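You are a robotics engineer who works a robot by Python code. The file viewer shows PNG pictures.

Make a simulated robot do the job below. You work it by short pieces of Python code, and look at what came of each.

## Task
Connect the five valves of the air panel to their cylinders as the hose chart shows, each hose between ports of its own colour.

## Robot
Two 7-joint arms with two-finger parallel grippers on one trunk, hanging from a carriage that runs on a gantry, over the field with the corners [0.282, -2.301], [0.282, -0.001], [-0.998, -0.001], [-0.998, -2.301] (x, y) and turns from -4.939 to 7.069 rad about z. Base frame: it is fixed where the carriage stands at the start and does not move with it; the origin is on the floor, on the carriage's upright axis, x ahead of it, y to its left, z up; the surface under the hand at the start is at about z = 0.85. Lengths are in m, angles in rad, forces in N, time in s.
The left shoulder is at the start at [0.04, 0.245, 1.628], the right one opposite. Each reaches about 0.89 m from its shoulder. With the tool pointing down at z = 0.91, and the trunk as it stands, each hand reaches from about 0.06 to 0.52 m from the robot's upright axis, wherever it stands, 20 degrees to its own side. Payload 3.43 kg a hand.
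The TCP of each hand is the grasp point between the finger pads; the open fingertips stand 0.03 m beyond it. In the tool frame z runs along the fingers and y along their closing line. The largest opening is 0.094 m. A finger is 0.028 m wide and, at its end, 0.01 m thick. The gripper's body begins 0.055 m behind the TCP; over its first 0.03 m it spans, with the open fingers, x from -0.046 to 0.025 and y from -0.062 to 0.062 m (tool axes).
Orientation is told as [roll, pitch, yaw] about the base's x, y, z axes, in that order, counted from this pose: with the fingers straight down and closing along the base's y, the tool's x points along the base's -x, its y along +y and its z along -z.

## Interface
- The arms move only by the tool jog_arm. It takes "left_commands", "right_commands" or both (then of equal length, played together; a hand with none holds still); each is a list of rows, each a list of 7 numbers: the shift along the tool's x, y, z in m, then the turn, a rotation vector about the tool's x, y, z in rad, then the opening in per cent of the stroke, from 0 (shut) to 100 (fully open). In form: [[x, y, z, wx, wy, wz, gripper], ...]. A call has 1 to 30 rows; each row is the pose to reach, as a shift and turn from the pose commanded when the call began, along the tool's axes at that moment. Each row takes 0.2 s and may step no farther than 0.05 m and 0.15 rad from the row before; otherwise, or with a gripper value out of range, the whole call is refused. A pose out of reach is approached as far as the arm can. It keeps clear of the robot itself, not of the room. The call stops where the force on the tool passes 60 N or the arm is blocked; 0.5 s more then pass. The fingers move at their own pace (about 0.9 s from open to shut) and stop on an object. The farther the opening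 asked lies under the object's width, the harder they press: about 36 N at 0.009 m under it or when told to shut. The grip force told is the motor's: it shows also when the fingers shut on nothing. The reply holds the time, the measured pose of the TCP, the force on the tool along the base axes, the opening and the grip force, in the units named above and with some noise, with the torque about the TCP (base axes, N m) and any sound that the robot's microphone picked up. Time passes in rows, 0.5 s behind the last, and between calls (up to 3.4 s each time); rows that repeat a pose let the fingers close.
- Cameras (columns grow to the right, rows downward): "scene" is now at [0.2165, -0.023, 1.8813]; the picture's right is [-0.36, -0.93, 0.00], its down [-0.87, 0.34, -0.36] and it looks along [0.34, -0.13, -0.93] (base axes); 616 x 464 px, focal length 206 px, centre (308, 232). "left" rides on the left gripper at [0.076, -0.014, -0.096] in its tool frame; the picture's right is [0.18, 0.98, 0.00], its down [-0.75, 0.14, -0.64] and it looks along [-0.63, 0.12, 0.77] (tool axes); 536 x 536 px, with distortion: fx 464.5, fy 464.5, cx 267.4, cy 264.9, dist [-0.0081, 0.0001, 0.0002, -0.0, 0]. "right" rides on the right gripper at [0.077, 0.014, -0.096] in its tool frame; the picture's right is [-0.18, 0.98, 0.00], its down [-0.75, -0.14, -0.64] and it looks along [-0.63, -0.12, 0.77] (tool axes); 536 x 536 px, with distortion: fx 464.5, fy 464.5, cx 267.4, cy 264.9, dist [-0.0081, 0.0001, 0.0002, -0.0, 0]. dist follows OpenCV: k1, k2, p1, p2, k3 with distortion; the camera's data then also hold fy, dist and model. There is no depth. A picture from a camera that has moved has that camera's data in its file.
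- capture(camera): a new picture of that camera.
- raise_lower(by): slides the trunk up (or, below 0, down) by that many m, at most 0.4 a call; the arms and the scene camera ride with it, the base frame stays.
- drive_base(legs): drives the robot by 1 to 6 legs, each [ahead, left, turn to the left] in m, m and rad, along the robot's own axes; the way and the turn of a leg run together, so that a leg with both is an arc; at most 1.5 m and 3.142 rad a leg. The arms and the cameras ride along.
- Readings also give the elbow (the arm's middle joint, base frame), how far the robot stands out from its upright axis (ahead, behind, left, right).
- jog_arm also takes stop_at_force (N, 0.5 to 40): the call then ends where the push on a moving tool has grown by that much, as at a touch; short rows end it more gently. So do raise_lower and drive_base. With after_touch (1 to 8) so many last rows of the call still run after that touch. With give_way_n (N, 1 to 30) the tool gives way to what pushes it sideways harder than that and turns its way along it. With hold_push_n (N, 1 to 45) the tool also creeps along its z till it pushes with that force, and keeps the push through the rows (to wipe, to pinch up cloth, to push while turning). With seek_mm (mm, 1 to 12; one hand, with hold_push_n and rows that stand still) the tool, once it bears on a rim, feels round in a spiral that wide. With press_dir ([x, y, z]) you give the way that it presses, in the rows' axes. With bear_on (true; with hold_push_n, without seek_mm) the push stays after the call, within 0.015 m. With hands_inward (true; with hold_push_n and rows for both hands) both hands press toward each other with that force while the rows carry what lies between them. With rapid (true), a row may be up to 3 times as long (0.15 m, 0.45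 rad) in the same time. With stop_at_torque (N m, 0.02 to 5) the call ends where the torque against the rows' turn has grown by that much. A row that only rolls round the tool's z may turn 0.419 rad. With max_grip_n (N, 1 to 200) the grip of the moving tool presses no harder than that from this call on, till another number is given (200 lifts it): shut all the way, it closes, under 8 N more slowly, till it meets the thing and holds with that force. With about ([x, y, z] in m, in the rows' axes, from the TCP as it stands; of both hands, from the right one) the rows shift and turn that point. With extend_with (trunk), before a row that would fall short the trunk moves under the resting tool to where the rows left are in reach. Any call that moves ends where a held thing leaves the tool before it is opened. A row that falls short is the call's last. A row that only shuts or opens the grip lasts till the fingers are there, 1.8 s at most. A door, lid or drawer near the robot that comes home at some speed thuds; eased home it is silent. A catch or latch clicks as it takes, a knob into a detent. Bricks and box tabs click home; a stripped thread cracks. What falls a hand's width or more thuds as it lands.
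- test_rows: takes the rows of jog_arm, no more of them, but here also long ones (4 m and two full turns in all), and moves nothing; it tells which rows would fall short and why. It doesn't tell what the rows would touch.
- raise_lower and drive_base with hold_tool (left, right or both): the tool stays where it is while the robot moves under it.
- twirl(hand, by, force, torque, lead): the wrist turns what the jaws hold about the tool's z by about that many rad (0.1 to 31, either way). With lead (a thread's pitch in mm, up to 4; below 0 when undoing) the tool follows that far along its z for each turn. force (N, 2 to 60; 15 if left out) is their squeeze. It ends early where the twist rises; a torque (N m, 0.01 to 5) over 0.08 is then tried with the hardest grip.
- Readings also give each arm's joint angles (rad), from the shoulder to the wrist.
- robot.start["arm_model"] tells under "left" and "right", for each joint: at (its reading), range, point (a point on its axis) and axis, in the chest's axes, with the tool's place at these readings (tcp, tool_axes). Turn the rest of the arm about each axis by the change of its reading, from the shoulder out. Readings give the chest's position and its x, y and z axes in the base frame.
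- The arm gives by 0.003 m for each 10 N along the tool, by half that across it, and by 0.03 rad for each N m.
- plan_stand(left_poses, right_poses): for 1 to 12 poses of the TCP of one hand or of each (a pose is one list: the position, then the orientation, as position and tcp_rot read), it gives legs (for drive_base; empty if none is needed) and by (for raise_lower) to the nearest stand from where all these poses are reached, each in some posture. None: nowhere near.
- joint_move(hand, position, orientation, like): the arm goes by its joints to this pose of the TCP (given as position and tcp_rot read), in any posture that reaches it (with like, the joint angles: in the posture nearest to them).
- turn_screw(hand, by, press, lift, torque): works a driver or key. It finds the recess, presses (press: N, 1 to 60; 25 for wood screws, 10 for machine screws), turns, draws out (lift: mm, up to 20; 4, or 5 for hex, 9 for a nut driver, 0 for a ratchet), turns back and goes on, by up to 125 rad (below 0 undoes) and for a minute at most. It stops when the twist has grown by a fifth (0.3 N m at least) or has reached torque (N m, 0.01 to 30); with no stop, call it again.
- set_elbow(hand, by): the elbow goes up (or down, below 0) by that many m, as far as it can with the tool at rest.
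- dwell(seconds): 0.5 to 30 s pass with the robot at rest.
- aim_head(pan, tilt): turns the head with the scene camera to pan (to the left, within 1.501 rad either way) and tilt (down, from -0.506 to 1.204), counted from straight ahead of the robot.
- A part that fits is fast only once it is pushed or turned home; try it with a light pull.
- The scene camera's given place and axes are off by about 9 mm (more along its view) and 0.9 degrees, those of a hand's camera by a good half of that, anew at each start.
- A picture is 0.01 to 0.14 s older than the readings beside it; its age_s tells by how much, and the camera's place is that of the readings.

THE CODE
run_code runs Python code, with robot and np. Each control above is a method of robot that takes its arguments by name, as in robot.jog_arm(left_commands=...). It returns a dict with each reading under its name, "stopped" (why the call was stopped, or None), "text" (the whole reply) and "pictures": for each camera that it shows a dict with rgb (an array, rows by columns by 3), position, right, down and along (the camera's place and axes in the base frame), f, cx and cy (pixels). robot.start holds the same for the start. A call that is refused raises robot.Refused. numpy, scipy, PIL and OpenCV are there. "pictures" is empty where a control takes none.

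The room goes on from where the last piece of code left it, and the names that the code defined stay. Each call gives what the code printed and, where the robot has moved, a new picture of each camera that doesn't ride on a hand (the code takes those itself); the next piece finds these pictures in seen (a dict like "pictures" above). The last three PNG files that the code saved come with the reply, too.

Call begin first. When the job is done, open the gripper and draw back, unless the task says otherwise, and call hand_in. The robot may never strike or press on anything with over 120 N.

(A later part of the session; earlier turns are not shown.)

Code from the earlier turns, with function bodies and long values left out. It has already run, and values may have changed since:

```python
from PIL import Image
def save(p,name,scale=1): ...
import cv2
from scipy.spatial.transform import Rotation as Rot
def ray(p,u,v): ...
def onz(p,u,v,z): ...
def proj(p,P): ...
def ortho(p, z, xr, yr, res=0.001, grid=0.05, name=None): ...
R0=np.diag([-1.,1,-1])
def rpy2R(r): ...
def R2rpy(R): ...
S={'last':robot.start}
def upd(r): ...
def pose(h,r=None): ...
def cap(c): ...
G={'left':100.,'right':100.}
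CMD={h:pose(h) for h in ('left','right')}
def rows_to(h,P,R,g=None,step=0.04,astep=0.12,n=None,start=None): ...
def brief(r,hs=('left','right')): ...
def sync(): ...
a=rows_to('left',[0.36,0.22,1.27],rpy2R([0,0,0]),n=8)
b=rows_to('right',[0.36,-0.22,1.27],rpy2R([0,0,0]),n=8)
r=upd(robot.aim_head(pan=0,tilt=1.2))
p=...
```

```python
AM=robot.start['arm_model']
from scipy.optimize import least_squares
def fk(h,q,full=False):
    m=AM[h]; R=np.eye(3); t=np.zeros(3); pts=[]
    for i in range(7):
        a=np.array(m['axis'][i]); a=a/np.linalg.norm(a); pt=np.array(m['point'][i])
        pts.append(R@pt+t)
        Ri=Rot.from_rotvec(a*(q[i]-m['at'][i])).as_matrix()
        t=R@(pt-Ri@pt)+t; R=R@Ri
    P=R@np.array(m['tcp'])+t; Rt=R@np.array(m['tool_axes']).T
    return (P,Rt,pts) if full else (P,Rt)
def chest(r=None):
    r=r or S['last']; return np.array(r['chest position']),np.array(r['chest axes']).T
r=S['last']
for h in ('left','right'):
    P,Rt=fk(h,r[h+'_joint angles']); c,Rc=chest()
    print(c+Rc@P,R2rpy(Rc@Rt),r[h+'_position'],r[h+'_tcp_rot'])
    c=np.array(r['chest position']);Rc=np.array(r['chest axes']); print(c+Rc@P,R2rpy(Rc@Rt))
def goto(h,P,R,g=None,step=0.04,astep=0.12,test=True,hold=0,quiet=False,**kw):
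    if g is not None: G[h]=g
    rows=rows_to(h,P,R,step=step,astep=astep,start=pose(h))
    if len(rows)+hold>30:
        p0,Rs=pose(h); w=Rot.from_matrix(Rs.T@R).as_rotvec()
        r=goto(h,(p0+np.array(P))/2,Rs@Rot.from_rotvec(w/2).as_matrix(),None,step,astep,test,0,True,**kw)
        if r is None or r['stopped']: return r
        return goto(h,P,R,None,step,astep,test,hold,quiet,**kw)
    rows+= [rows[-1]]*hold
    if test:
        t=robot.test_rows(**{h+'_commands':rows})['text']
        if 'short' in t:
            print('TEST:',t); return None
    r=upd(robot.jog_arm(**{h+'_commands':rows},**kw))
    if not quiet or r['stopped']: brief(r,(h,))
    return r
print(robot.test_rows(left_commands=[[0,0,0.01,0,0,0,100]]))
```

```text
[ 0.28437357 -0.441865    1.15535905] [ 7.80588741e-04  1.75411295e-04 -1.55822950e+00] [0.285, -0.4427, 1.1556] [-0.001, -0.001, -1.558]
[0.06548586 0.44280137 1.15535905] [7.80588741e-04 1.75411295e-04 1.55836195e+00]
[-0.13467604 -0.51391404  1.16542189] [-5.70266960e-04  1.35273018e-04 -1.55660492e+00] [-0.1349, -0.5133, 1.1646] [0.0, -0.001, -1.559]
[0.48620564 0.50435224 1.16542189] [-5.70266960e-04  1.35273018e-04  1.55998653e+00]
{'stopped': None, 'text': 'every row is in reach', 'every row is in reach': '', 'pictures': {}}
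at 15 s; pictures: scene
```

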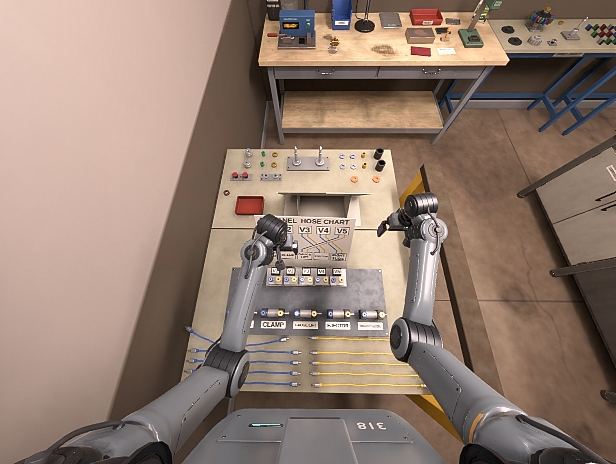

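```python
DOWN=rpy2R([0,0,-np.pi/2])
PICS=[]
def shot(h,name=None,scale=2):
    r=robot.capture(camera=h); p=r['pictures'][h]
    p['hand']=h; p['tcp']=pose(h); p['q']=S['last'][h+'_joint angles']; p['base']=S['last']['robot x, y, heading']
    PICS.append(p)
    if name:
        im=Image.fromarray(p['rgb']); im=im.resize((int(im.width*scale),int(im.height*scale)),Image.LANCZOS); im.save(name)
    return p
r=goto('left',[0.29,-0.33,1.10],DOWN)
r=goto('left',[0.29,-0.25,1.02],DOWN,hold=1)
p=shot('left','a.png'); print(len(PICS)-1)
r=goto('left',[0.36,-0.12,1.02],DOWN,hold=1)
p=shot('left','b.png')
r=goto('left',[0.23,0.0,0.98],DOWN,hold=1)
if r: p=shot('left','c.png')
```

```text
left pos [0.2893, -0.3291, 1.1012] rot [0.0, -0.002, -1.568] F [0.2, -0.2, 0.7] T [0.02, -0.02, 0.01] w 0.0938 gf 0.0
left pos [0.2906, -0.2479, 1.0198] rot [0.002, 0.002, -1.575] F [-0.5, 0.6, 0.5] T [0.03, -0.02, 0.01] w 0.0938 gf 0.0
0
left pos [0.3602, -0.1212, 1.0186] rot [-0.001, 0.0, -1.567] F [-0.5, 0.0, 0.7] T [-0.03, 0.05, 0.02] w 0.0938 gf 0.1
left pos [0.2302, -0.0002, 0.9817] rot [0.002, -0.001, -1.575] F [0.5, 0.2, 0.0] T [0.03, 0.01, 0.0] w 0.0938 gf 0.0
at 20 s; pictures: scene, a.png, b.png, c.png
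```

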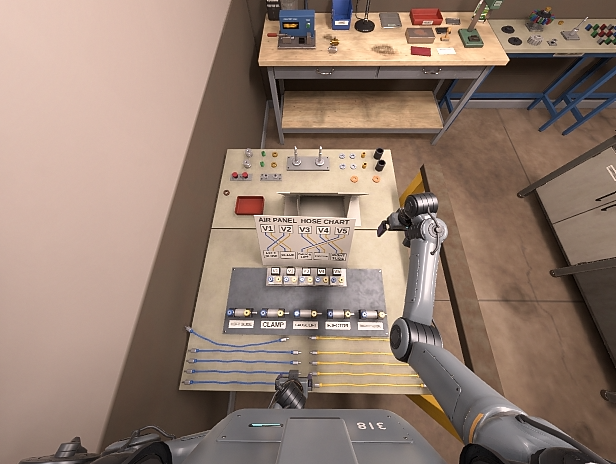

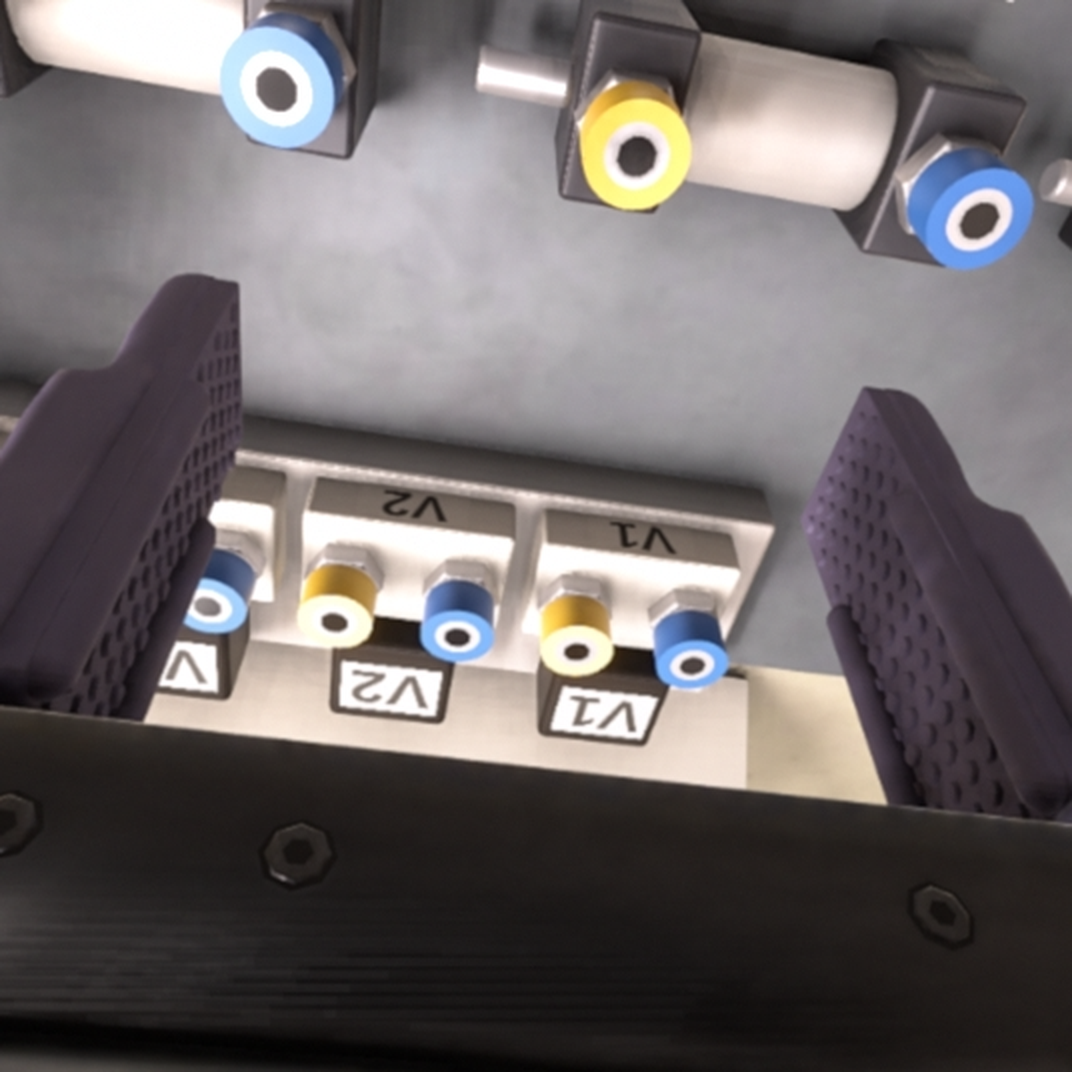

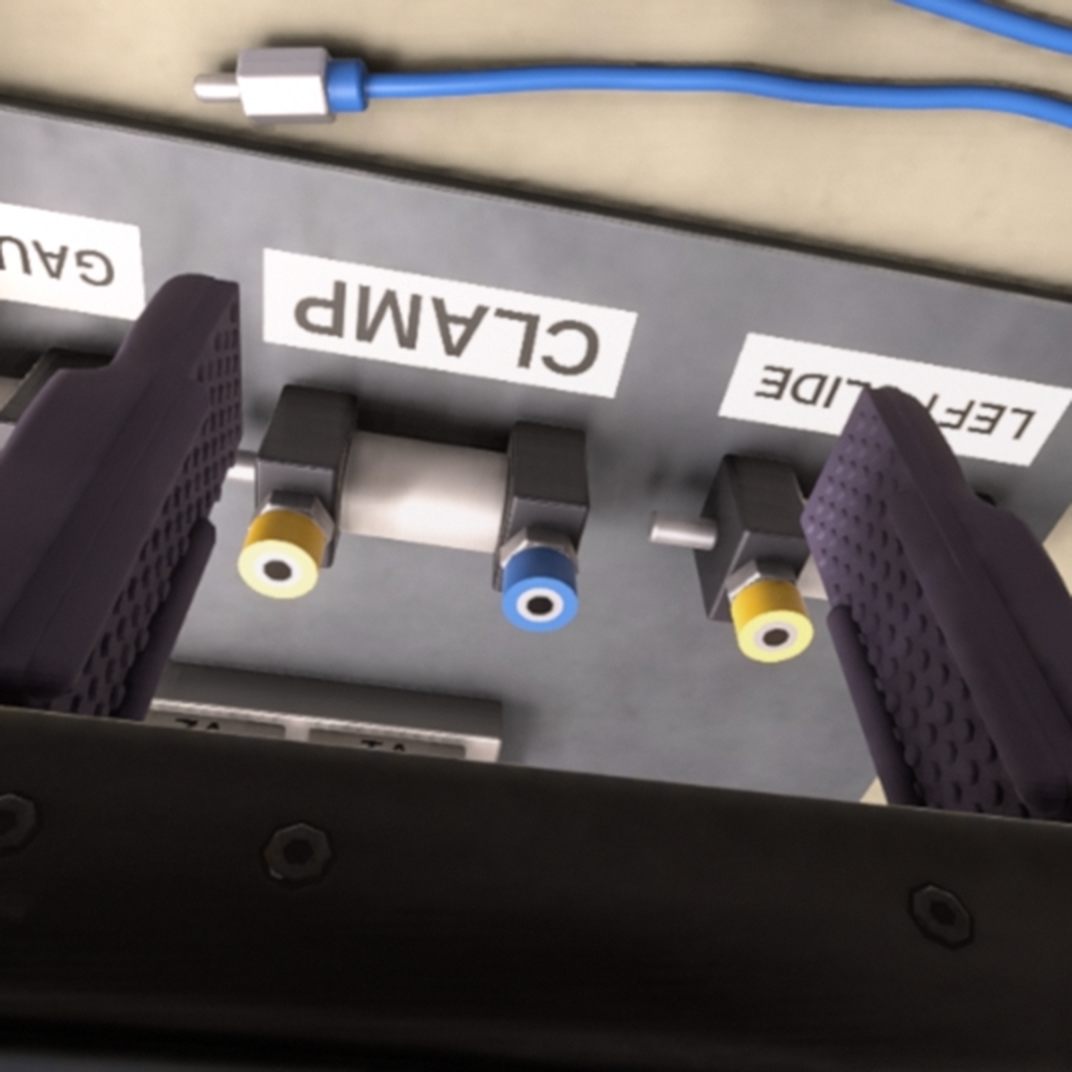

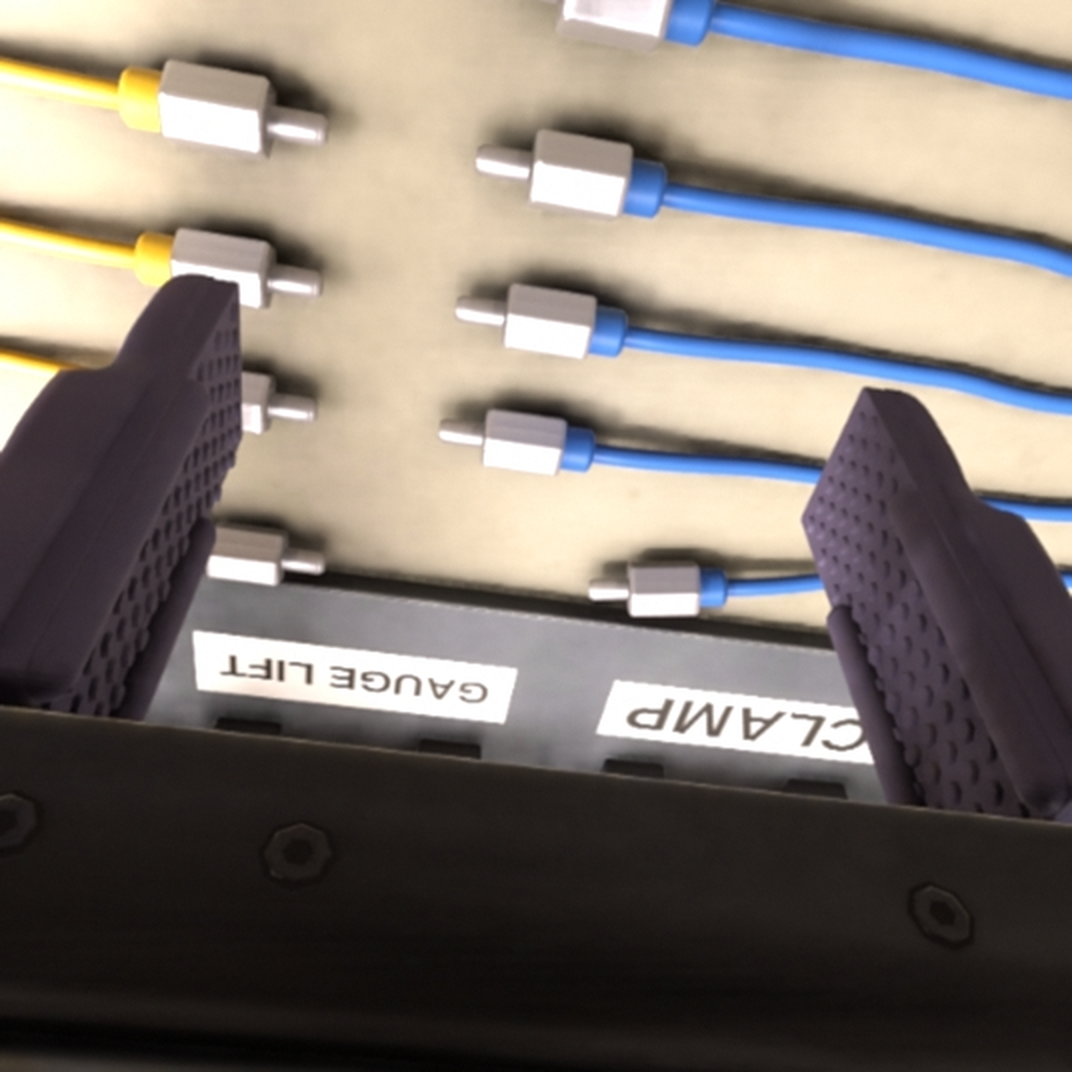

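```python
def look_pose(h,target,dist,yaw,tilt,roll=0):
    # tool orientation: yaw about z, tilt: pitch of the tool (positive = fingers point back toward camera side)
    R=Rot.from_euler('z',yaw).as_matrix()@Rot.from_euler('y',tilt).as_matrix()@Rot.from_euler('x',roll).as_matrix()@R0
    s=-1 if h=='left' else 1
    c=np.array([0.076,0.014*s,-0.096]); al=np.array([-0.63,-0.12*s,0.77]); dn=np.array([-0.75,-0.14*s,-0.64])
    d=al-0.2*dn; d/=np.linalg.norm(d)
    cam=np.array(target)-dist*(R@d)
    return cam-R@c,R
def sheet(ps,name,cols=3,size=400):
    rows=(len(ps)+cols-1)//cols
    W=Image.new('RGB',(cols*size,rows*size))
    for i,p in enumerate(ps):
        a=p['rgb'] if isinstance(p,dict) else p
        W.paste(Image.fromarray(a).resize((size,size),Image.LANCZOS),((i%cols)*size,(i//cols)*size))
    W.save(name)
n0=len(PICS)
r=goto('left',[0.28,-0.1,1.05],DOWN)
Y=-np.pi/2
for tg,d,yaw,t in [((0.42,-0.28,0.91),0.26,Y,0.3),((0.3,-0.3,0.91),0.25,Y-0.6,0.2),((0.2,-0.3,0.91),0.26,Y-1.1,0.0),((0.12,-0.3,0.91),0.25,Y-0.4,0.45),((0.2,-0.3,0.91),0.26,Y,0.0),((0.3,-0.3,0.91),0.26,Y+0.6,0.1),((0.38,-0.28,0.91),0.25,Y+1.2,0.2),((0.3,-0.37,0.91),0.24,Y+0.3,0.4),((0.3,-0.33,0.91),0.3,Y,-0.4)]:
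    P,R=look_pose('left',tg,d,yaw,t); print(P.round(3))
    if P[2]<1.0: P[2]=1.0
    r=goto('left',P,R,hold=2,quiet=True)
    if r: shot('left')
sheet(PICS[n0:],'a.png')
save(S['s3'],'s.png')
p=cap('scene'); Image.fromarray(p['rgb'][205:345,215:400]).resize((1110,840),Image.LANCZOS).save('s.png')
```

```text
left pos [0.2798, -0.0995, 1.0485] rot [0.003, -0.001, -1.567] F [0.2, 0.7, -0.1] T [-0.05, 0.02, 0.01] w 0.0938 gf 0.1
[ 0.411 -0.275  1.05 ]
[ 0.302 -0.282  1.039]
[ 0.237 -0.271  1.042]
[ 0.106 -0.312  1.039]
TEST: left hand would fall short: row 7, 8, 9 (row 7: the arm would meet the robot's body; short by 0.006 m and 0.035 rad; the last pose is in reach with the trunk moved by -0.05 m; with extend_with the robot looks for a place from which the rows are in reach)
[ 0.191 -0.254  1.042]
[ 0.274 -0.278  1.046]
[ 0.362 -0.282  1.039]
left pos [0.2734, -0.277, 1.045] rot [-0.001, 0.098, -0.969] F [0.2, 0.0, -0.3] T [-0.01, 0.0, 0.04] w 0.0938 gf 0.0
STOPPED stopped in row 1 (right hand): the arm was blocked (arm near the robot's body); the commanded pose is now the measured one
[ 0.296 -0.383  1.03 ]
[ 0.287 -0.205  1.039]
at 39 s; pictures: scene, a.png, s.png
```

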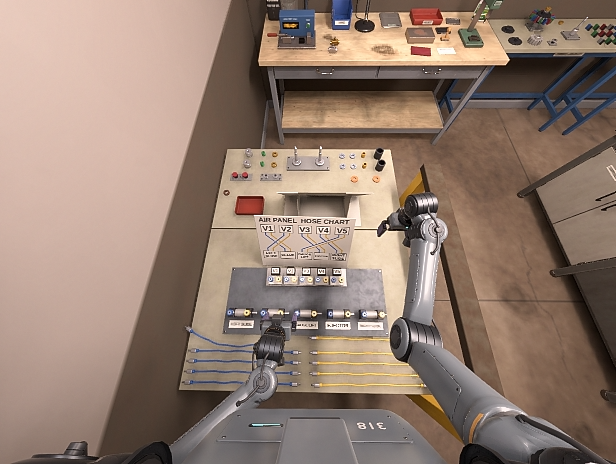

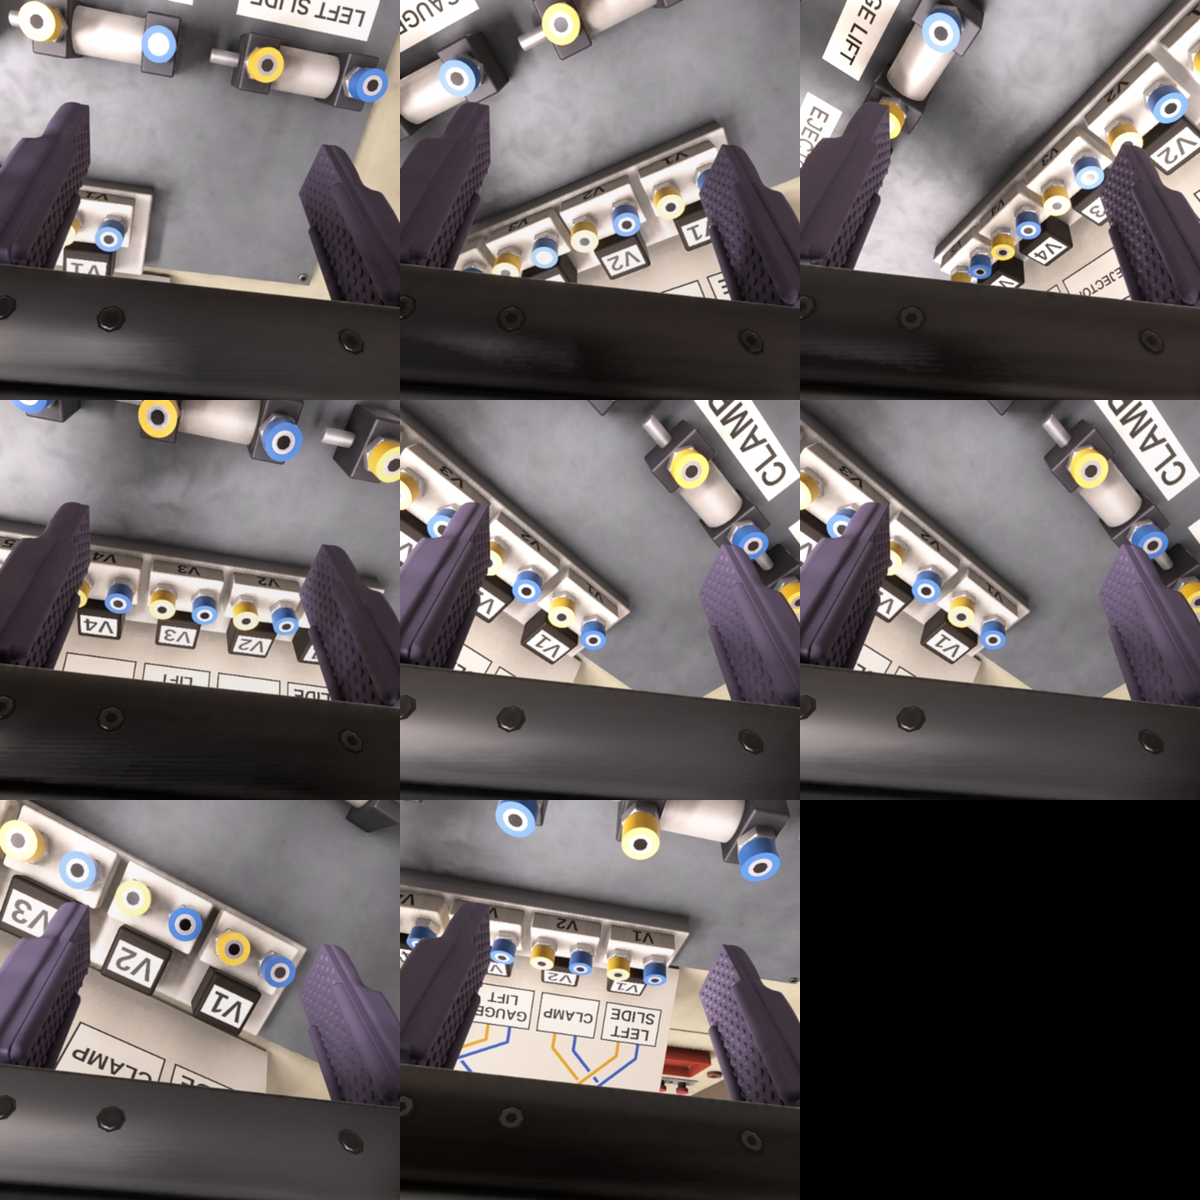

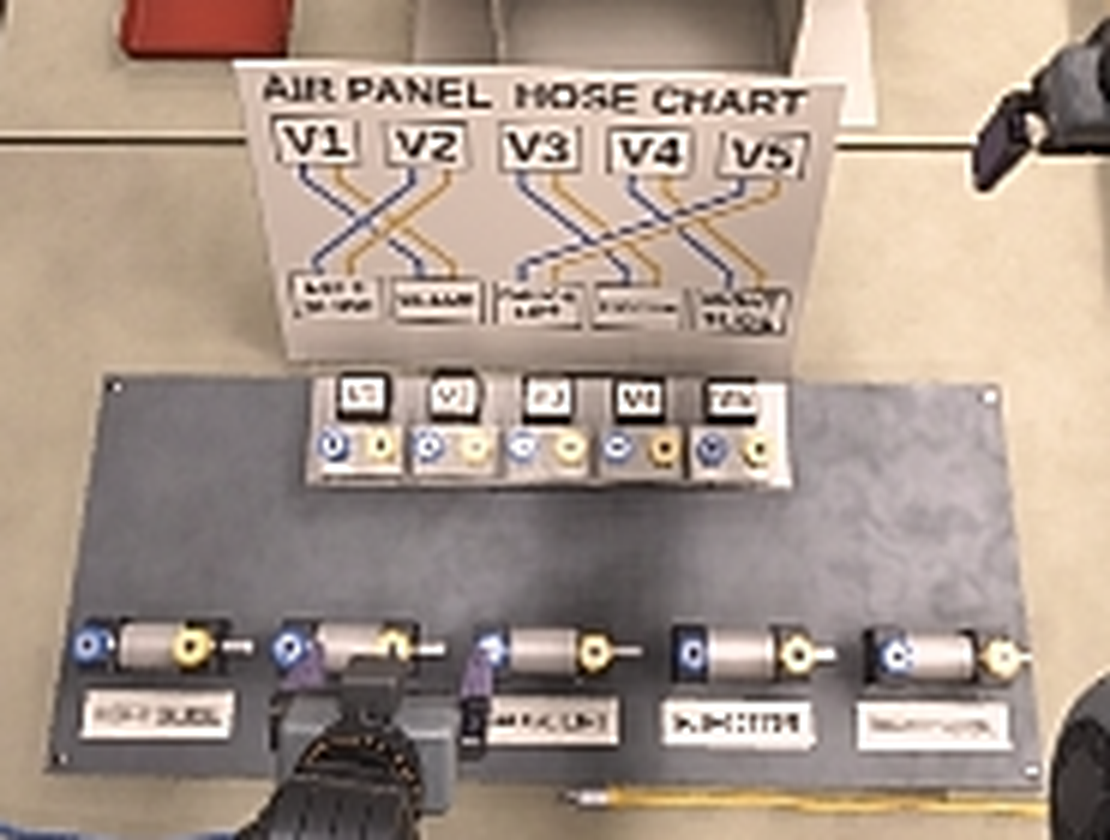

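```python
def tri(obs):
    A=np.zeros((3,3)); b=np.zeros(3)
    for p,u,v in obs:
        d=ray(p,u,v); M=np.eye(3)-np.outer(d,d); A+=M; b+=M@p['position']
    X=np.linalg.solve(A,b); return X,[np.round(proj(p,X)-[u,v],1) for p,u,v in obs]
print(tri([(PICS[0],636/2,155/2),(PICS[1],277/2,569/2)]))
print(tri([(PICS[0],979/2,221/2),(PICS[1],540/2,605/2)]))
k=536/400
print(tri([(PICS[0],693/2,665/2),(PICS[9],279*k,172*k)]))
print(tri([(PICS[0],456/2,637/2),(PICS[9],185*k,124*k)]))
r=goto('left',[0.42,-0.15,1.05],DOWN,quiet=True)
r=goto('right',[-0.1,-0.35,1.08],DOWN)
n1=len(PICS)
for tg,d,yaw,t in [((-0.08,-0.26,0.91),0.28,Y,0.2),((0.04,-0.28,0.91),0.27,Y+0.6,0.2),((0.1,-0.3,0.91),0.27,Y+1.1,0.0),((0.12,-0.3,0.91),0.26,Y+0.4,0.45),((0.1,-0.37,0.91),0.24,Y,0.4),((0.03,-0.3,0.91),0.26,Y-0.6,0.1),((-0.03,-0.25,0.91),0.26,Y-1.1,0.2),((0.0,-0.22,0.91),0.26,Y,-0.1),((0.08,-0.4,0.93),0.33,Y,-0.4)]:
    P,R=look_pose('right',tg,d,yaw,t)
    if P[2]<1.0: P[2]=1.0
    r=goto('right',P,R,hold=2,quiet=True)
    if r: shot('right')
sheet(PICS[n1:],'a.png')
```

```text
(array([ 0.30801226, -0.2295019 ,  0.92534172]), [array([2.3, 2.3]), array([-1.8, -1.5])])
(array([ 0.38214227, -0.22965379,  0.92498825]), [array([2.1, 2.2]), array([-1.5, -1.7])])
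(array([ 0.36141326, -0.37242796,  0.92479583]), [array([-0.3, -0.1]), array([0.3, 0.2])])
(array([ 0.28956344, -0.37225049,  0.92571909]), [array([0.6, 0.1]), array([-0.8, -0.4])])
right pos [-0.0996, -0.35, 1.081] rot [0.001, -0.003, -1.567] F [0.0, 0.5, 0.4] T [-0.01, 0.03, 0.0] w 0.0941 gf 0.0
at 58 s; pictures: scene, a.png
```

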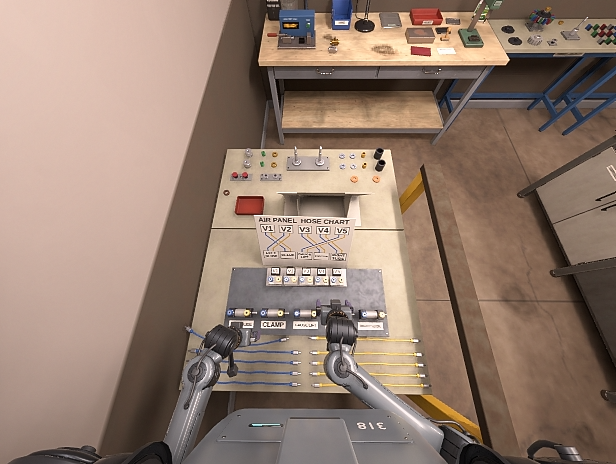

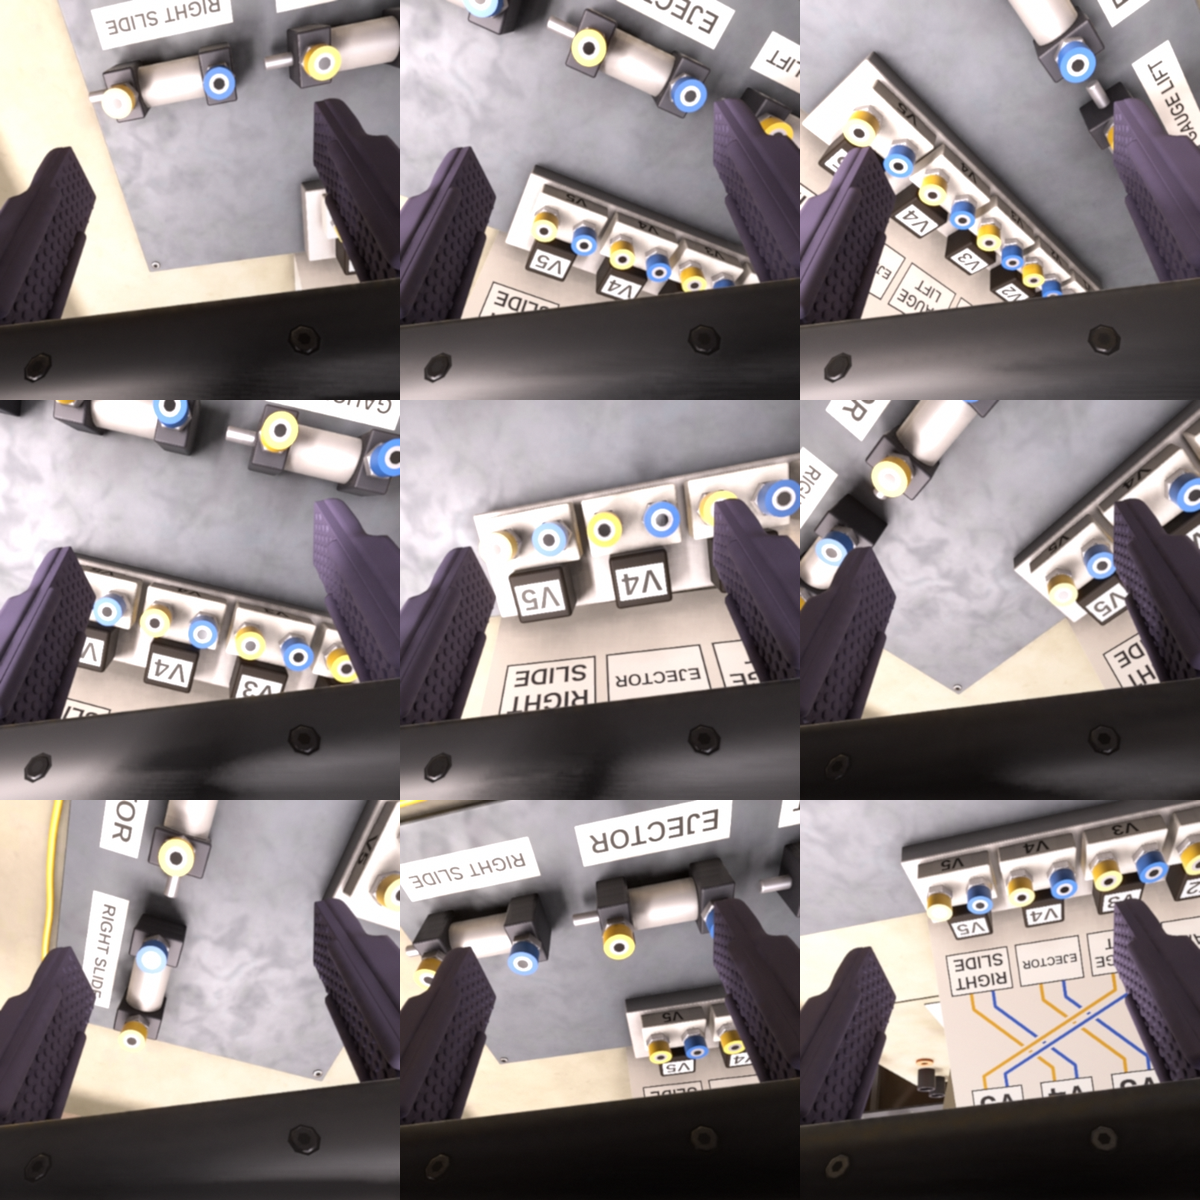

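```python
PORT={}
for i in range(5):
    PORT['V%db'%(i+1)]=np.array([0.3614-0.072*i,-0.372,0.925]); PORT['V%dy'%(i+1)]=np.array([0.3614-0.036-0.072*i,-0.372,0.925])
    PORT['C%db'%(i+1)]=np.array([0.382+0.146-0.146*i,-0.229,0.925]); PORT['C%dy'%(i+1)]=np.array([0.308+0.146-0.146*i,-0.229,0.925])
def patch(p,c,half=0.02,res=0.00025,ex=np.array([1.,0,0]),ey=np.array([0,1.,0])):
    a=np.arange(-half,half+res/2,res); X,Y_=np.meshgrid(a,a)
    P=c+X[...,None]*ex+Y_[...,None]*ey
    uv=proj(p,P).astype(np.float32)
    return cv2.remap(p['rgb'],uv[...,0],uv[...,1],cv2.INTER_CUBIC)
def fingermask(h):
    m=np.zeros((536,536),np.uint8)
    if h=='left':
        polys=[[(0,210),(25,180),(85,130),(125,135),(125,230),(112,275),(80,365),(0,365)],[(430,188),(465,192),(536,280),(536,420),(440,410),(395,260)],[(0,345),(536,405),(536,536),(0,536)]]
    else:
        polys=[[(0,262),(65,192),(100,190),(135,262),(120,320),(85,435),(0,440)],[(415,130),(460,127),(536,185),(536,380),(475,380),(415,220)],[(0,428),(536,365),(536,536),(0,536)]]
    for q in polys: cv2.fillPoly(m,[np.array(q,np.int32)],1)
    return m
FM={h:fingermask(h) for h in ('left','right')}
def visible(p,c,r=0.009):
    if (c-p['position'])@p['along']<0.05: return False
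    for d in [(0,0),(r,0),(-r,0),(0,r),(0,-r)]:
        u,v=proj(p,c+np.array([d[0],d[1],0]))
        if not(2<u<533 and 2<v<533) or FM[p['hand']][int(v),int(u)]: return False
    return True
cand=[(i,k) for i,p in enumerate(PICS) for k in sorted(PORT) if visible(p,PORT[k])]
print(len(cand))
ims=[]
for i,k in cand:
    a=patch(PICS[i],PORT[k]).copy(); cv2.putText(a,'%d %s'%(i,k),(2,12),0,0.45,(255,0,0),1); cv2.circle(a,(80,80),1,(255,0,0),-1); ims.append(a)
sheet(ims,'a.png',cols=12,size=120)
```

```text
96
at 58 s; pictures: a.png
```

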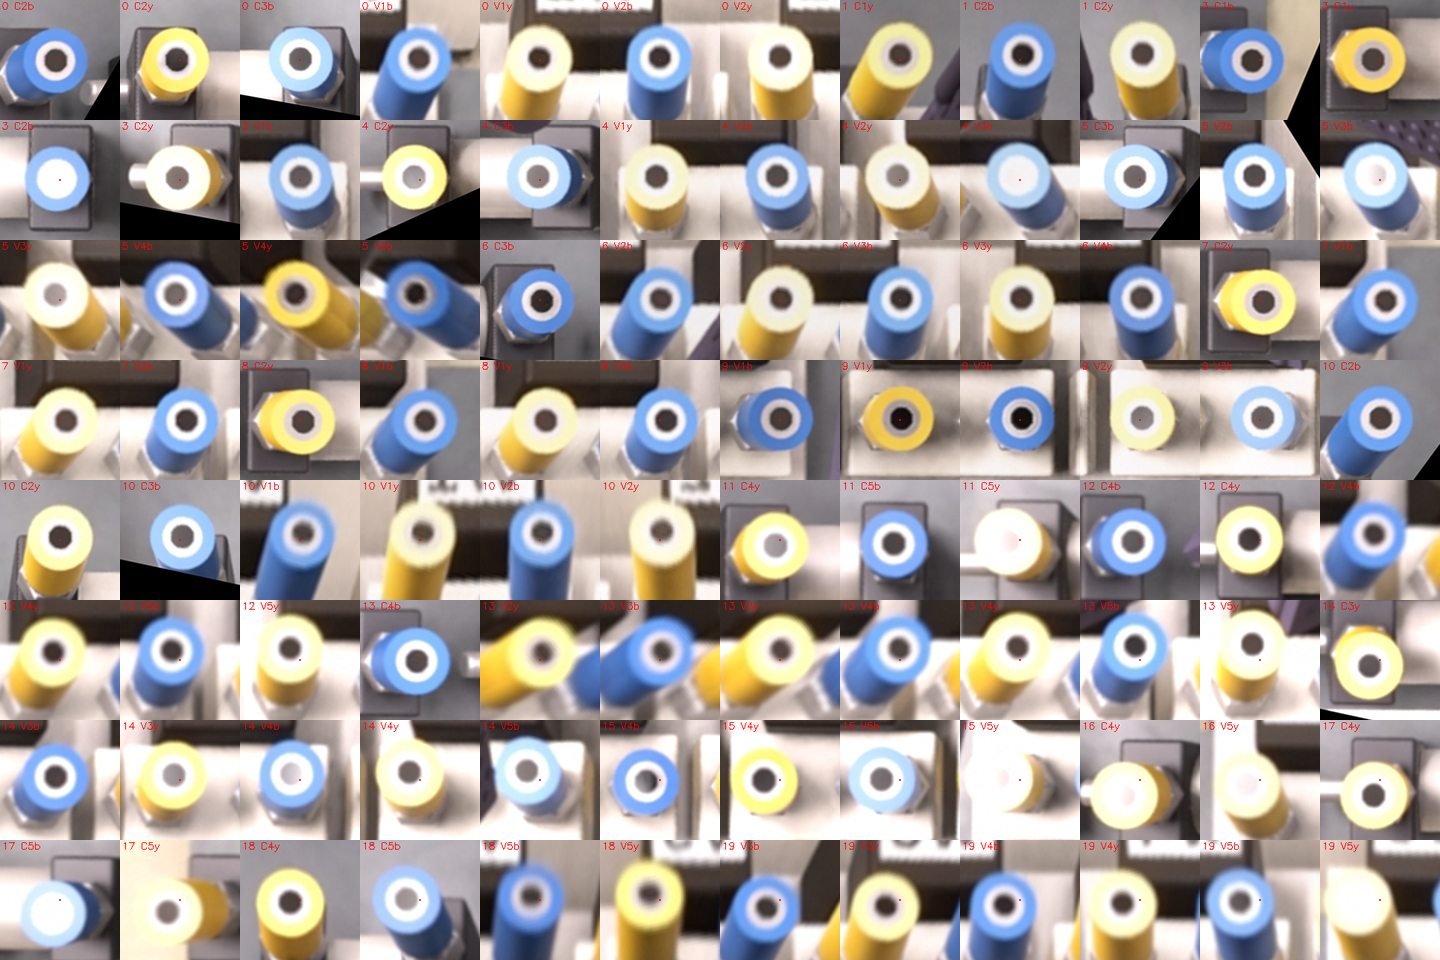

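```python
def detect_port(p,c,half=0.016,res=0.00025):
    a=patch(p,c,half,res).astype(np.float32); g=a.mean(2)
    n=int(0.0063/res)+1; yy,xx=np.mgrid[-n:n+1,-n:n+1]; rr=np.hypot(xx,yy)*res
    K=np.where(rr<0.0038,-1.0/np.sum(rr<0.0038),0)+np.where((rr>=0.0038)&(rr<0.006),1.0/np.sum((rr>=0.0038)&(rr<0.006)),0)
    Rr=cv2.GaussianBlur(cv2.filter2D(g,-1,K.astype(np.float32)),(0,0),1.5)
    m=int(half/res); w=int(0.0075/res); sub=Rr[m-w:m+w+1,m-w:m+w+1]
    j,i=np.unravel_index(sub.argmax(),sub.shape); j+=m-w; i+=m-w
    dx=0.5*(Rr[j,i-1]-Rr[j,i+1])/(Rr[j,i-1]-2*Rr[j,i]+Rr[j,i+1]); dy=0.5*(Rr[j-1,i]-Rr[j+1,i])/(Rr[j-1,i]-2*Rr[j,i]+Rr[j+1,i])
    X=c+np.array([(i+dx-m)*res,(j+dy-m)*res,0]); return proj(p,X),Rr[j,i]
OBS=[]
for i,k in cand:
    uv,s=detect_port(PICS[i],PORT[k])
    if s>45: OBS.append((i,k,uv))
print(len(OBS))
CAL={'left':np.zeros(6),'right':np.zeros(6)}
def corr(p,c=None):
    if 'raw' in p: p=p['raw']
    c=CAL[p['hand']] if c is None else c
    Rc=np.stack([p['right'],p['down'],p['along']],1); R2=Rc@Rot.from_rotvec(c[3:]).as_matrix()
    q=dict(p); q['position']=p['position']+Rc@c[:3]; q['right'],q['down'],q['along']=R2.T; q['raw']=p
    return q
keys=sorted(PORT)
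def ba(OBS):
    def res(x):
        cal={'left':x[:6],'right':x[6:12]}; pts={k:x[12+3*j:15+3*j] for j,k in enumerate(keys)}
        ps={i:corr(PICS[i],cal[PICS[i]['hand']]) for i in set(o[0] for o in OBS)}
        out=[proj(ps[i],pts[k])-uv for i,k,uv in OBS]
        out+=[x[0:3]/0.005,x[3:6]/0.01,x[6:9]/0.005,x[9:12]/0.01]
        out+=[(pts[k]-PORT[k])/0.01 for k in keys]
        zm=np.mean([pts[k][2] for k in keys]); out+=[np.array([(pts[k][2]-zm)/0.0005 for k in keys])]
        return np.concatenate(out)
    x0=np.concatenate([CAL['left'],CAL['right']]+[PORT[k] for k in keys])
    s=least_squares(res,x0,loss='soft_l1',x_scale=0.001)
    return s
s=ba(OBS); x=s.x
print(x[:12].round(4)); e=s.fun[:2*len(OBS)].reshape(-1,2); print('rms',np.sqrt((e**2).mean()))
for j,k in enumerate(keys): print(k,x[12+3*j:15+3*j].round(4),sum(o[1]==k for o in OBS))
for i in sorted(set(o[0] for o in OBS)): print(i,np.mean([e[n] for n,o in enumerate(OBS) if o[0]==i],0).round(2))
```

```text
88
[ 0.0001 -0.002  -0.0011  0.0003 -0.0061  0.0045  0.0013 -0.0026  0.0041
 -0.0004  0.0056  0.0121]
rms 2.415786211155901
C1b [ 0.5242 -0.2273  0.9247] 1
C1y [ 0.4508 -0.2273  0.925 ] 2
C2b [ 0.3803 -0.2277  0.9247] 3
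C2y [ 0.3065 -0.2273  0.9251] 7
C3b [ 0.2355 -0.2271  0.9246] 5
C3y [ 0.1613 -0.2263  0.9247] 1
C4b [ 0.09   -0.2266  0.9247] 2
C4y [ 0.0159 -0.2271  0.9247] 4
C5b [-0.0551 -0.2273  0.9247] 2
C5y [-0.1289 -0.2271  0.9247] 1
V1b [ 0.3596 -0.371   0.9248] 6
V1y [ 0.3239 -0.3709  0.9247] 6
V2b [ 0.288  -0.371   0.9247] 8
V2y [ 0.2518 -0.3708  0.9246] 6
V3b [ 0.216  -0.3707  0.9246] 5
V3y [ 0.1801 -0.3708  0.9246] 5
V4b [ 0.1438 -0.3709  0.9244] 6
V4y [ 0.1078 -0.3708  0.9245] 6
V5b [ 0.0718 -0.3707  0.9246] 7
V5y [ 0.0367 -0.3714  0.9238] 5
0 [1.29 0.96]
1 [-0.74 -1.38]
3 [0.71 0.58]
4 [0.12 0.12]
5 [-0.97  0.12]
6 [0.31 0.52]
7 [-0.45 -0.83]
8 [-0.28 -0.69]
9 [-0.03 -0.26]
10 [-0.27 -0.33]
11 [-1.56 -0.35]
12 [0.54 0.23]
13 [-0.31 -0.12]
14 [-0.54  0.01]
15 [ 0.89 -0.22]
16 [-23.26   4.26]
17 [-0.02 -0.14]
18 [ 0.43 -0.01]
19 [-2.63  0.82]
at 58 s; pictures: none, as the robot has not moved
```

```python
OBS=[o for n,o in enumerate(OBS) if np.hypot(*e[n])<4]
s=ba(OBS); x=s.x; e=s.fun[:2*len(OBS)].reshape(-1,2); print(len(OBS),'rms',np.sqrt((e**2).mean()),x[:12].round(4))
CAL['left'],CAL['right']=x[:6].copy(),x[6:12].copy()
for j,k in enumerate(keys): PORT[k]=x[12+3*j:15+3*j].copy()
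print({k:v.round(4).tolist() for k,v in PORT.items()})
# regular grid
for pre,rows in (('V',None),('C',None)):
    ks=[k for k in keys if k[0]==pre]; A=np.array([[1,int(k[1])-1,k[2]=='y'] for k in ks],float); w=np.sqrt([sum(o[1]==k for o in OBS) for k in ks])
    B=np.array([PORT[k] for k in ks]); co=np.linalg.lstsq(A*w[:,None],B*w[:,None],rcond=None)[0]; print(co.round(4))
    for k,a in zip(ks,A): PORT[k]=a@co
# plug seen in PICS[1], PICS[2]
p1,p2=corr(PICS[1]),corr(PICS[2])
print('tip',tri([(p1,196/2,88/2),(p2,589/2,591/2)]))
print('top corners',tri([(p1,241/2,115/2),(p2,630/2,615/2)]),tri([(p1,325/2,115/2),(p2,697/2,615/2)]))
ortho(p2,0.866,(0.1,0.33),(-0.15,0.06),0.00025,0.02,'a.png')
save(PICS[19],'b.png',2); save(PICS[10],'c.png',2)
```

```text
86 rms 0.6495326754071626 [ 0.0001 -0.002  -0.0011  0.0003 -0.0063  0.0047  0.0013 -0.0028  0.0039
 -0.0008  0.0052  0.0133]
{'V1b': [0.3596, -0.371, 0.9248], 'V1y': [0.3238, -0.3709, 0.9248], 'C1b': [0.5241, -0.2273, 0.9247], 'C1y': [0.4507, -0.2273, 0.925], 'V2b': [0.288, -0.3709, 0.9247], 'V2y': [0.2518, -0.3708, 0.9246], 'C2b': [0.3802, -0.2276, 0.9248], 'C2y': [0.3065, -0.2273, 0.9252], 'V3b': [0.2159, -0.3706, 0.9247], 'V3y': [0.18, -0.3707, 0.9246], 'C3b': [0.2355, -0.2271, 0.9247], 'C3y': [0.1614, -0.2261, 0.9247], 'V4b': [0.1437, -0.3708, 0.9244], 'V4y': [0.1077, -0.3707, 0.9246], 'C4b': [0.0899, -0.2265, 0.9248], 'C4y': [0.016, -0.227, 0.9247], 'V5b': [0.0717, -0.3705, 0.9247], 'V5y': [0.0357, -0.3706, 0.9247], 'C5b': [-0.055, -0.227, 0.9247], 'C5y': [-0.1287, -0.227, 0.9247]}
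[[ 3.598e-01 -3.710e-01  9.248e-01]
 [-7.200e-02  1.000e-04 -0.000e+00]
 [-3.600e-02  1.000e-04 -0.000e+00]]
[[ 5.251e-01 -2.275e-01  9.249e-01]
 [-1.450e-01  2.000e-04 -1.000e-04]
 [-7.390e-02  1.000e-04  2.000e-04]]
tip (array([ 0.27134241, -0.12577925,  0.85745996]), [array([ 0., -0.]), array([ 0.1, -0. ])])
top corners (array([ 0.2847104 , -0.12787822,  0.86443937]), [array([ 0.6, -0.5]), array([-0.4,  0.3])]) (array([ 0.30594397, -0.12391934,  0.8646993 ]), [array([ 0.6, -0.5]), array([-0.4,  0.3])])
at 58 s; pictures: a.png, b.png, c.png
```

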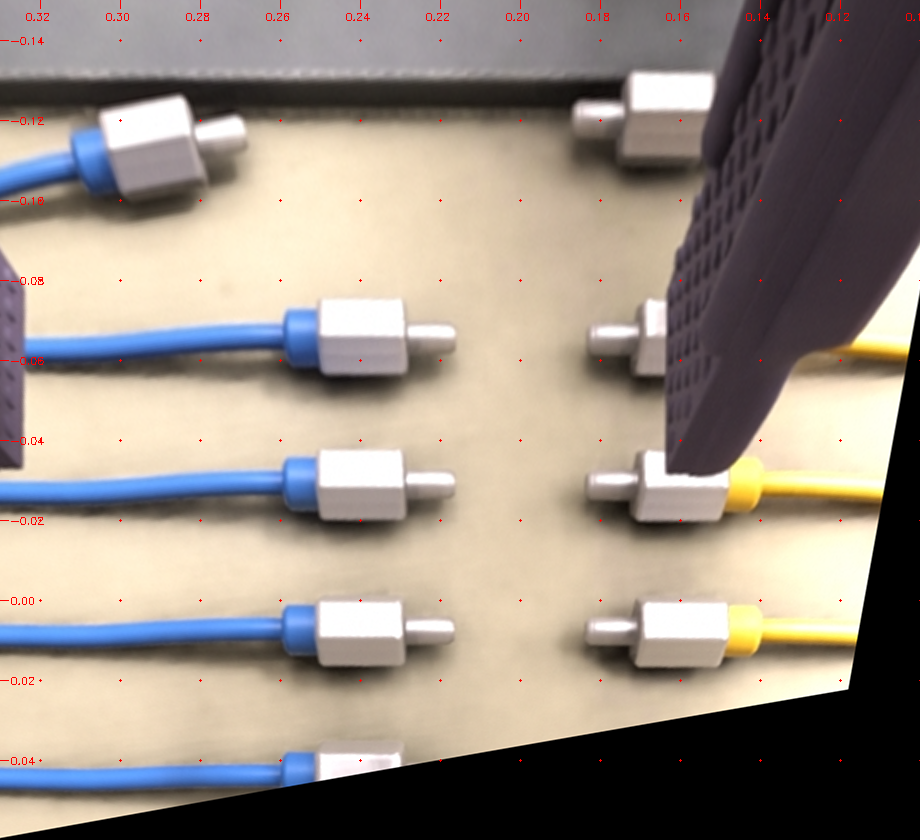

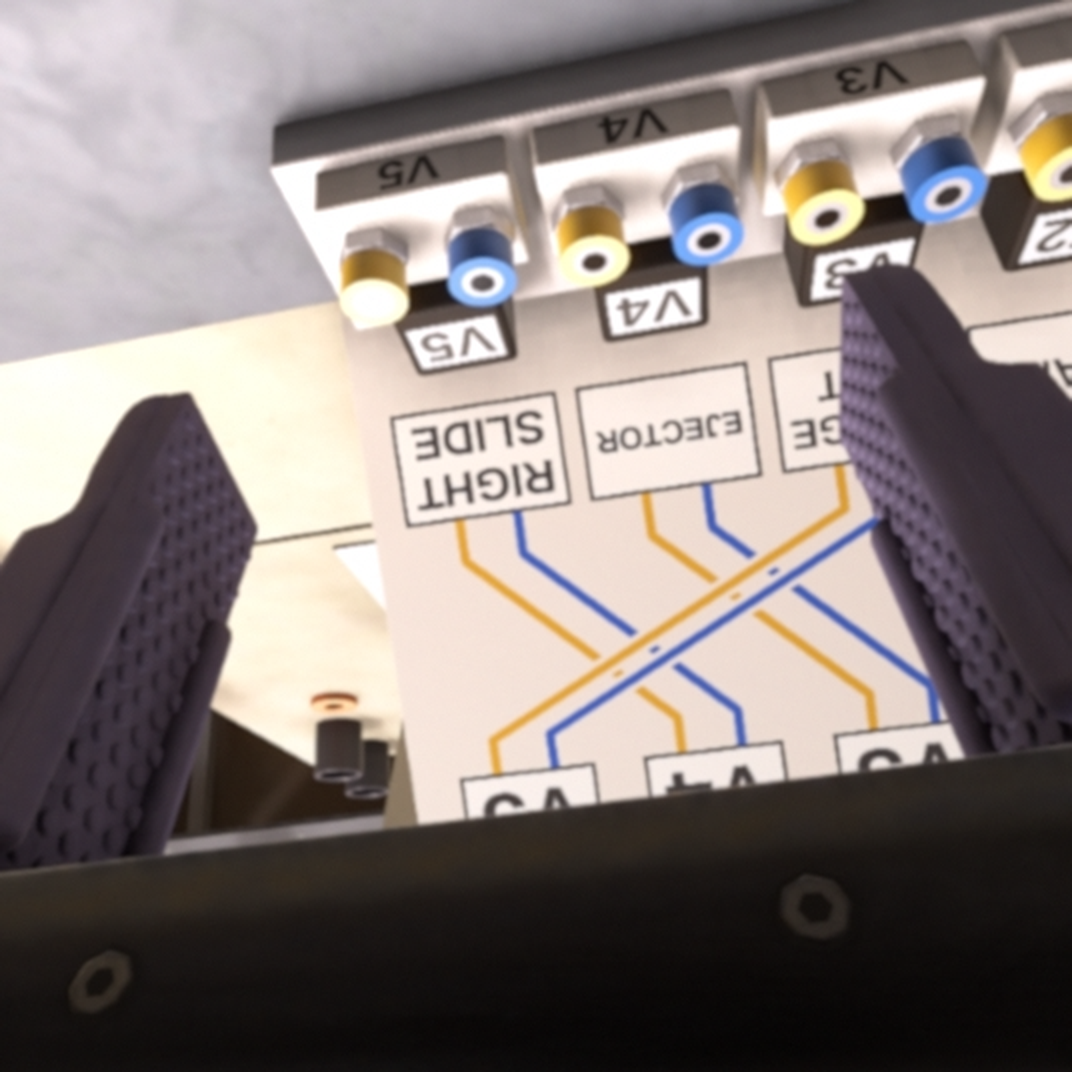

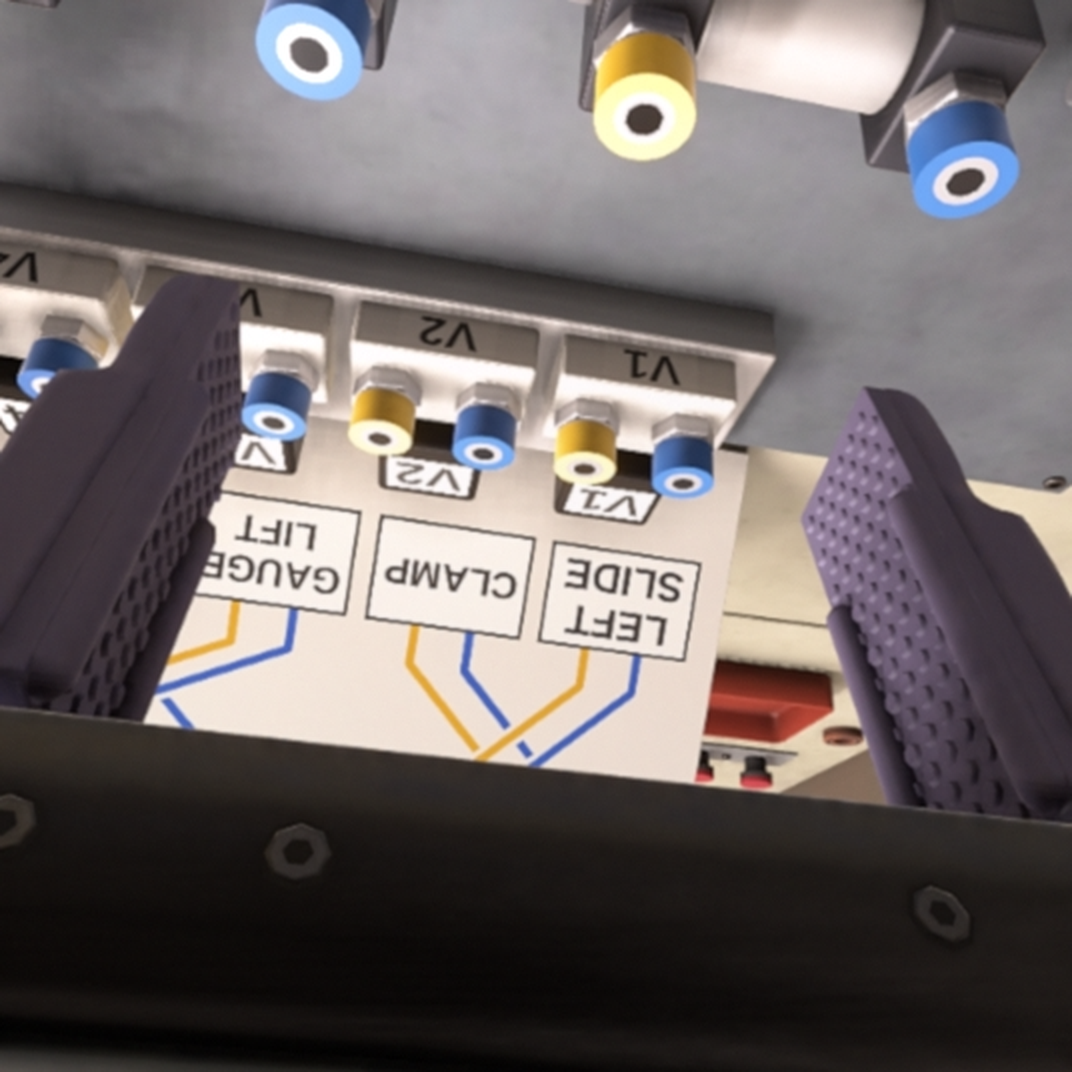

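```python
save(PICS[15],'a.png',2)
# hands looking at each other
r=goto('left',[0.32,-0.2,1.04],DOWN,quiet=True)
R=rpy2R([0,-0.75,0.0])
r=goto('right',[0.0,-0.2,1.1],rpy2R([0,0,-0.6]),quiet=True)
r=goto('right',[0.07,-0.17,1.12],R,hold=1)
p=shot('right','b.png')
```

```text
right pos [0.0706, -0.1707, 1.1207] rot [0.005, -0.752, -0.01] F [-0.3, 0.6, -0.1] T [0.01, -0.01, 0.0] w 0.0941 gf 0.0
at 65 s; pictures: scene, a.png, b.png
```

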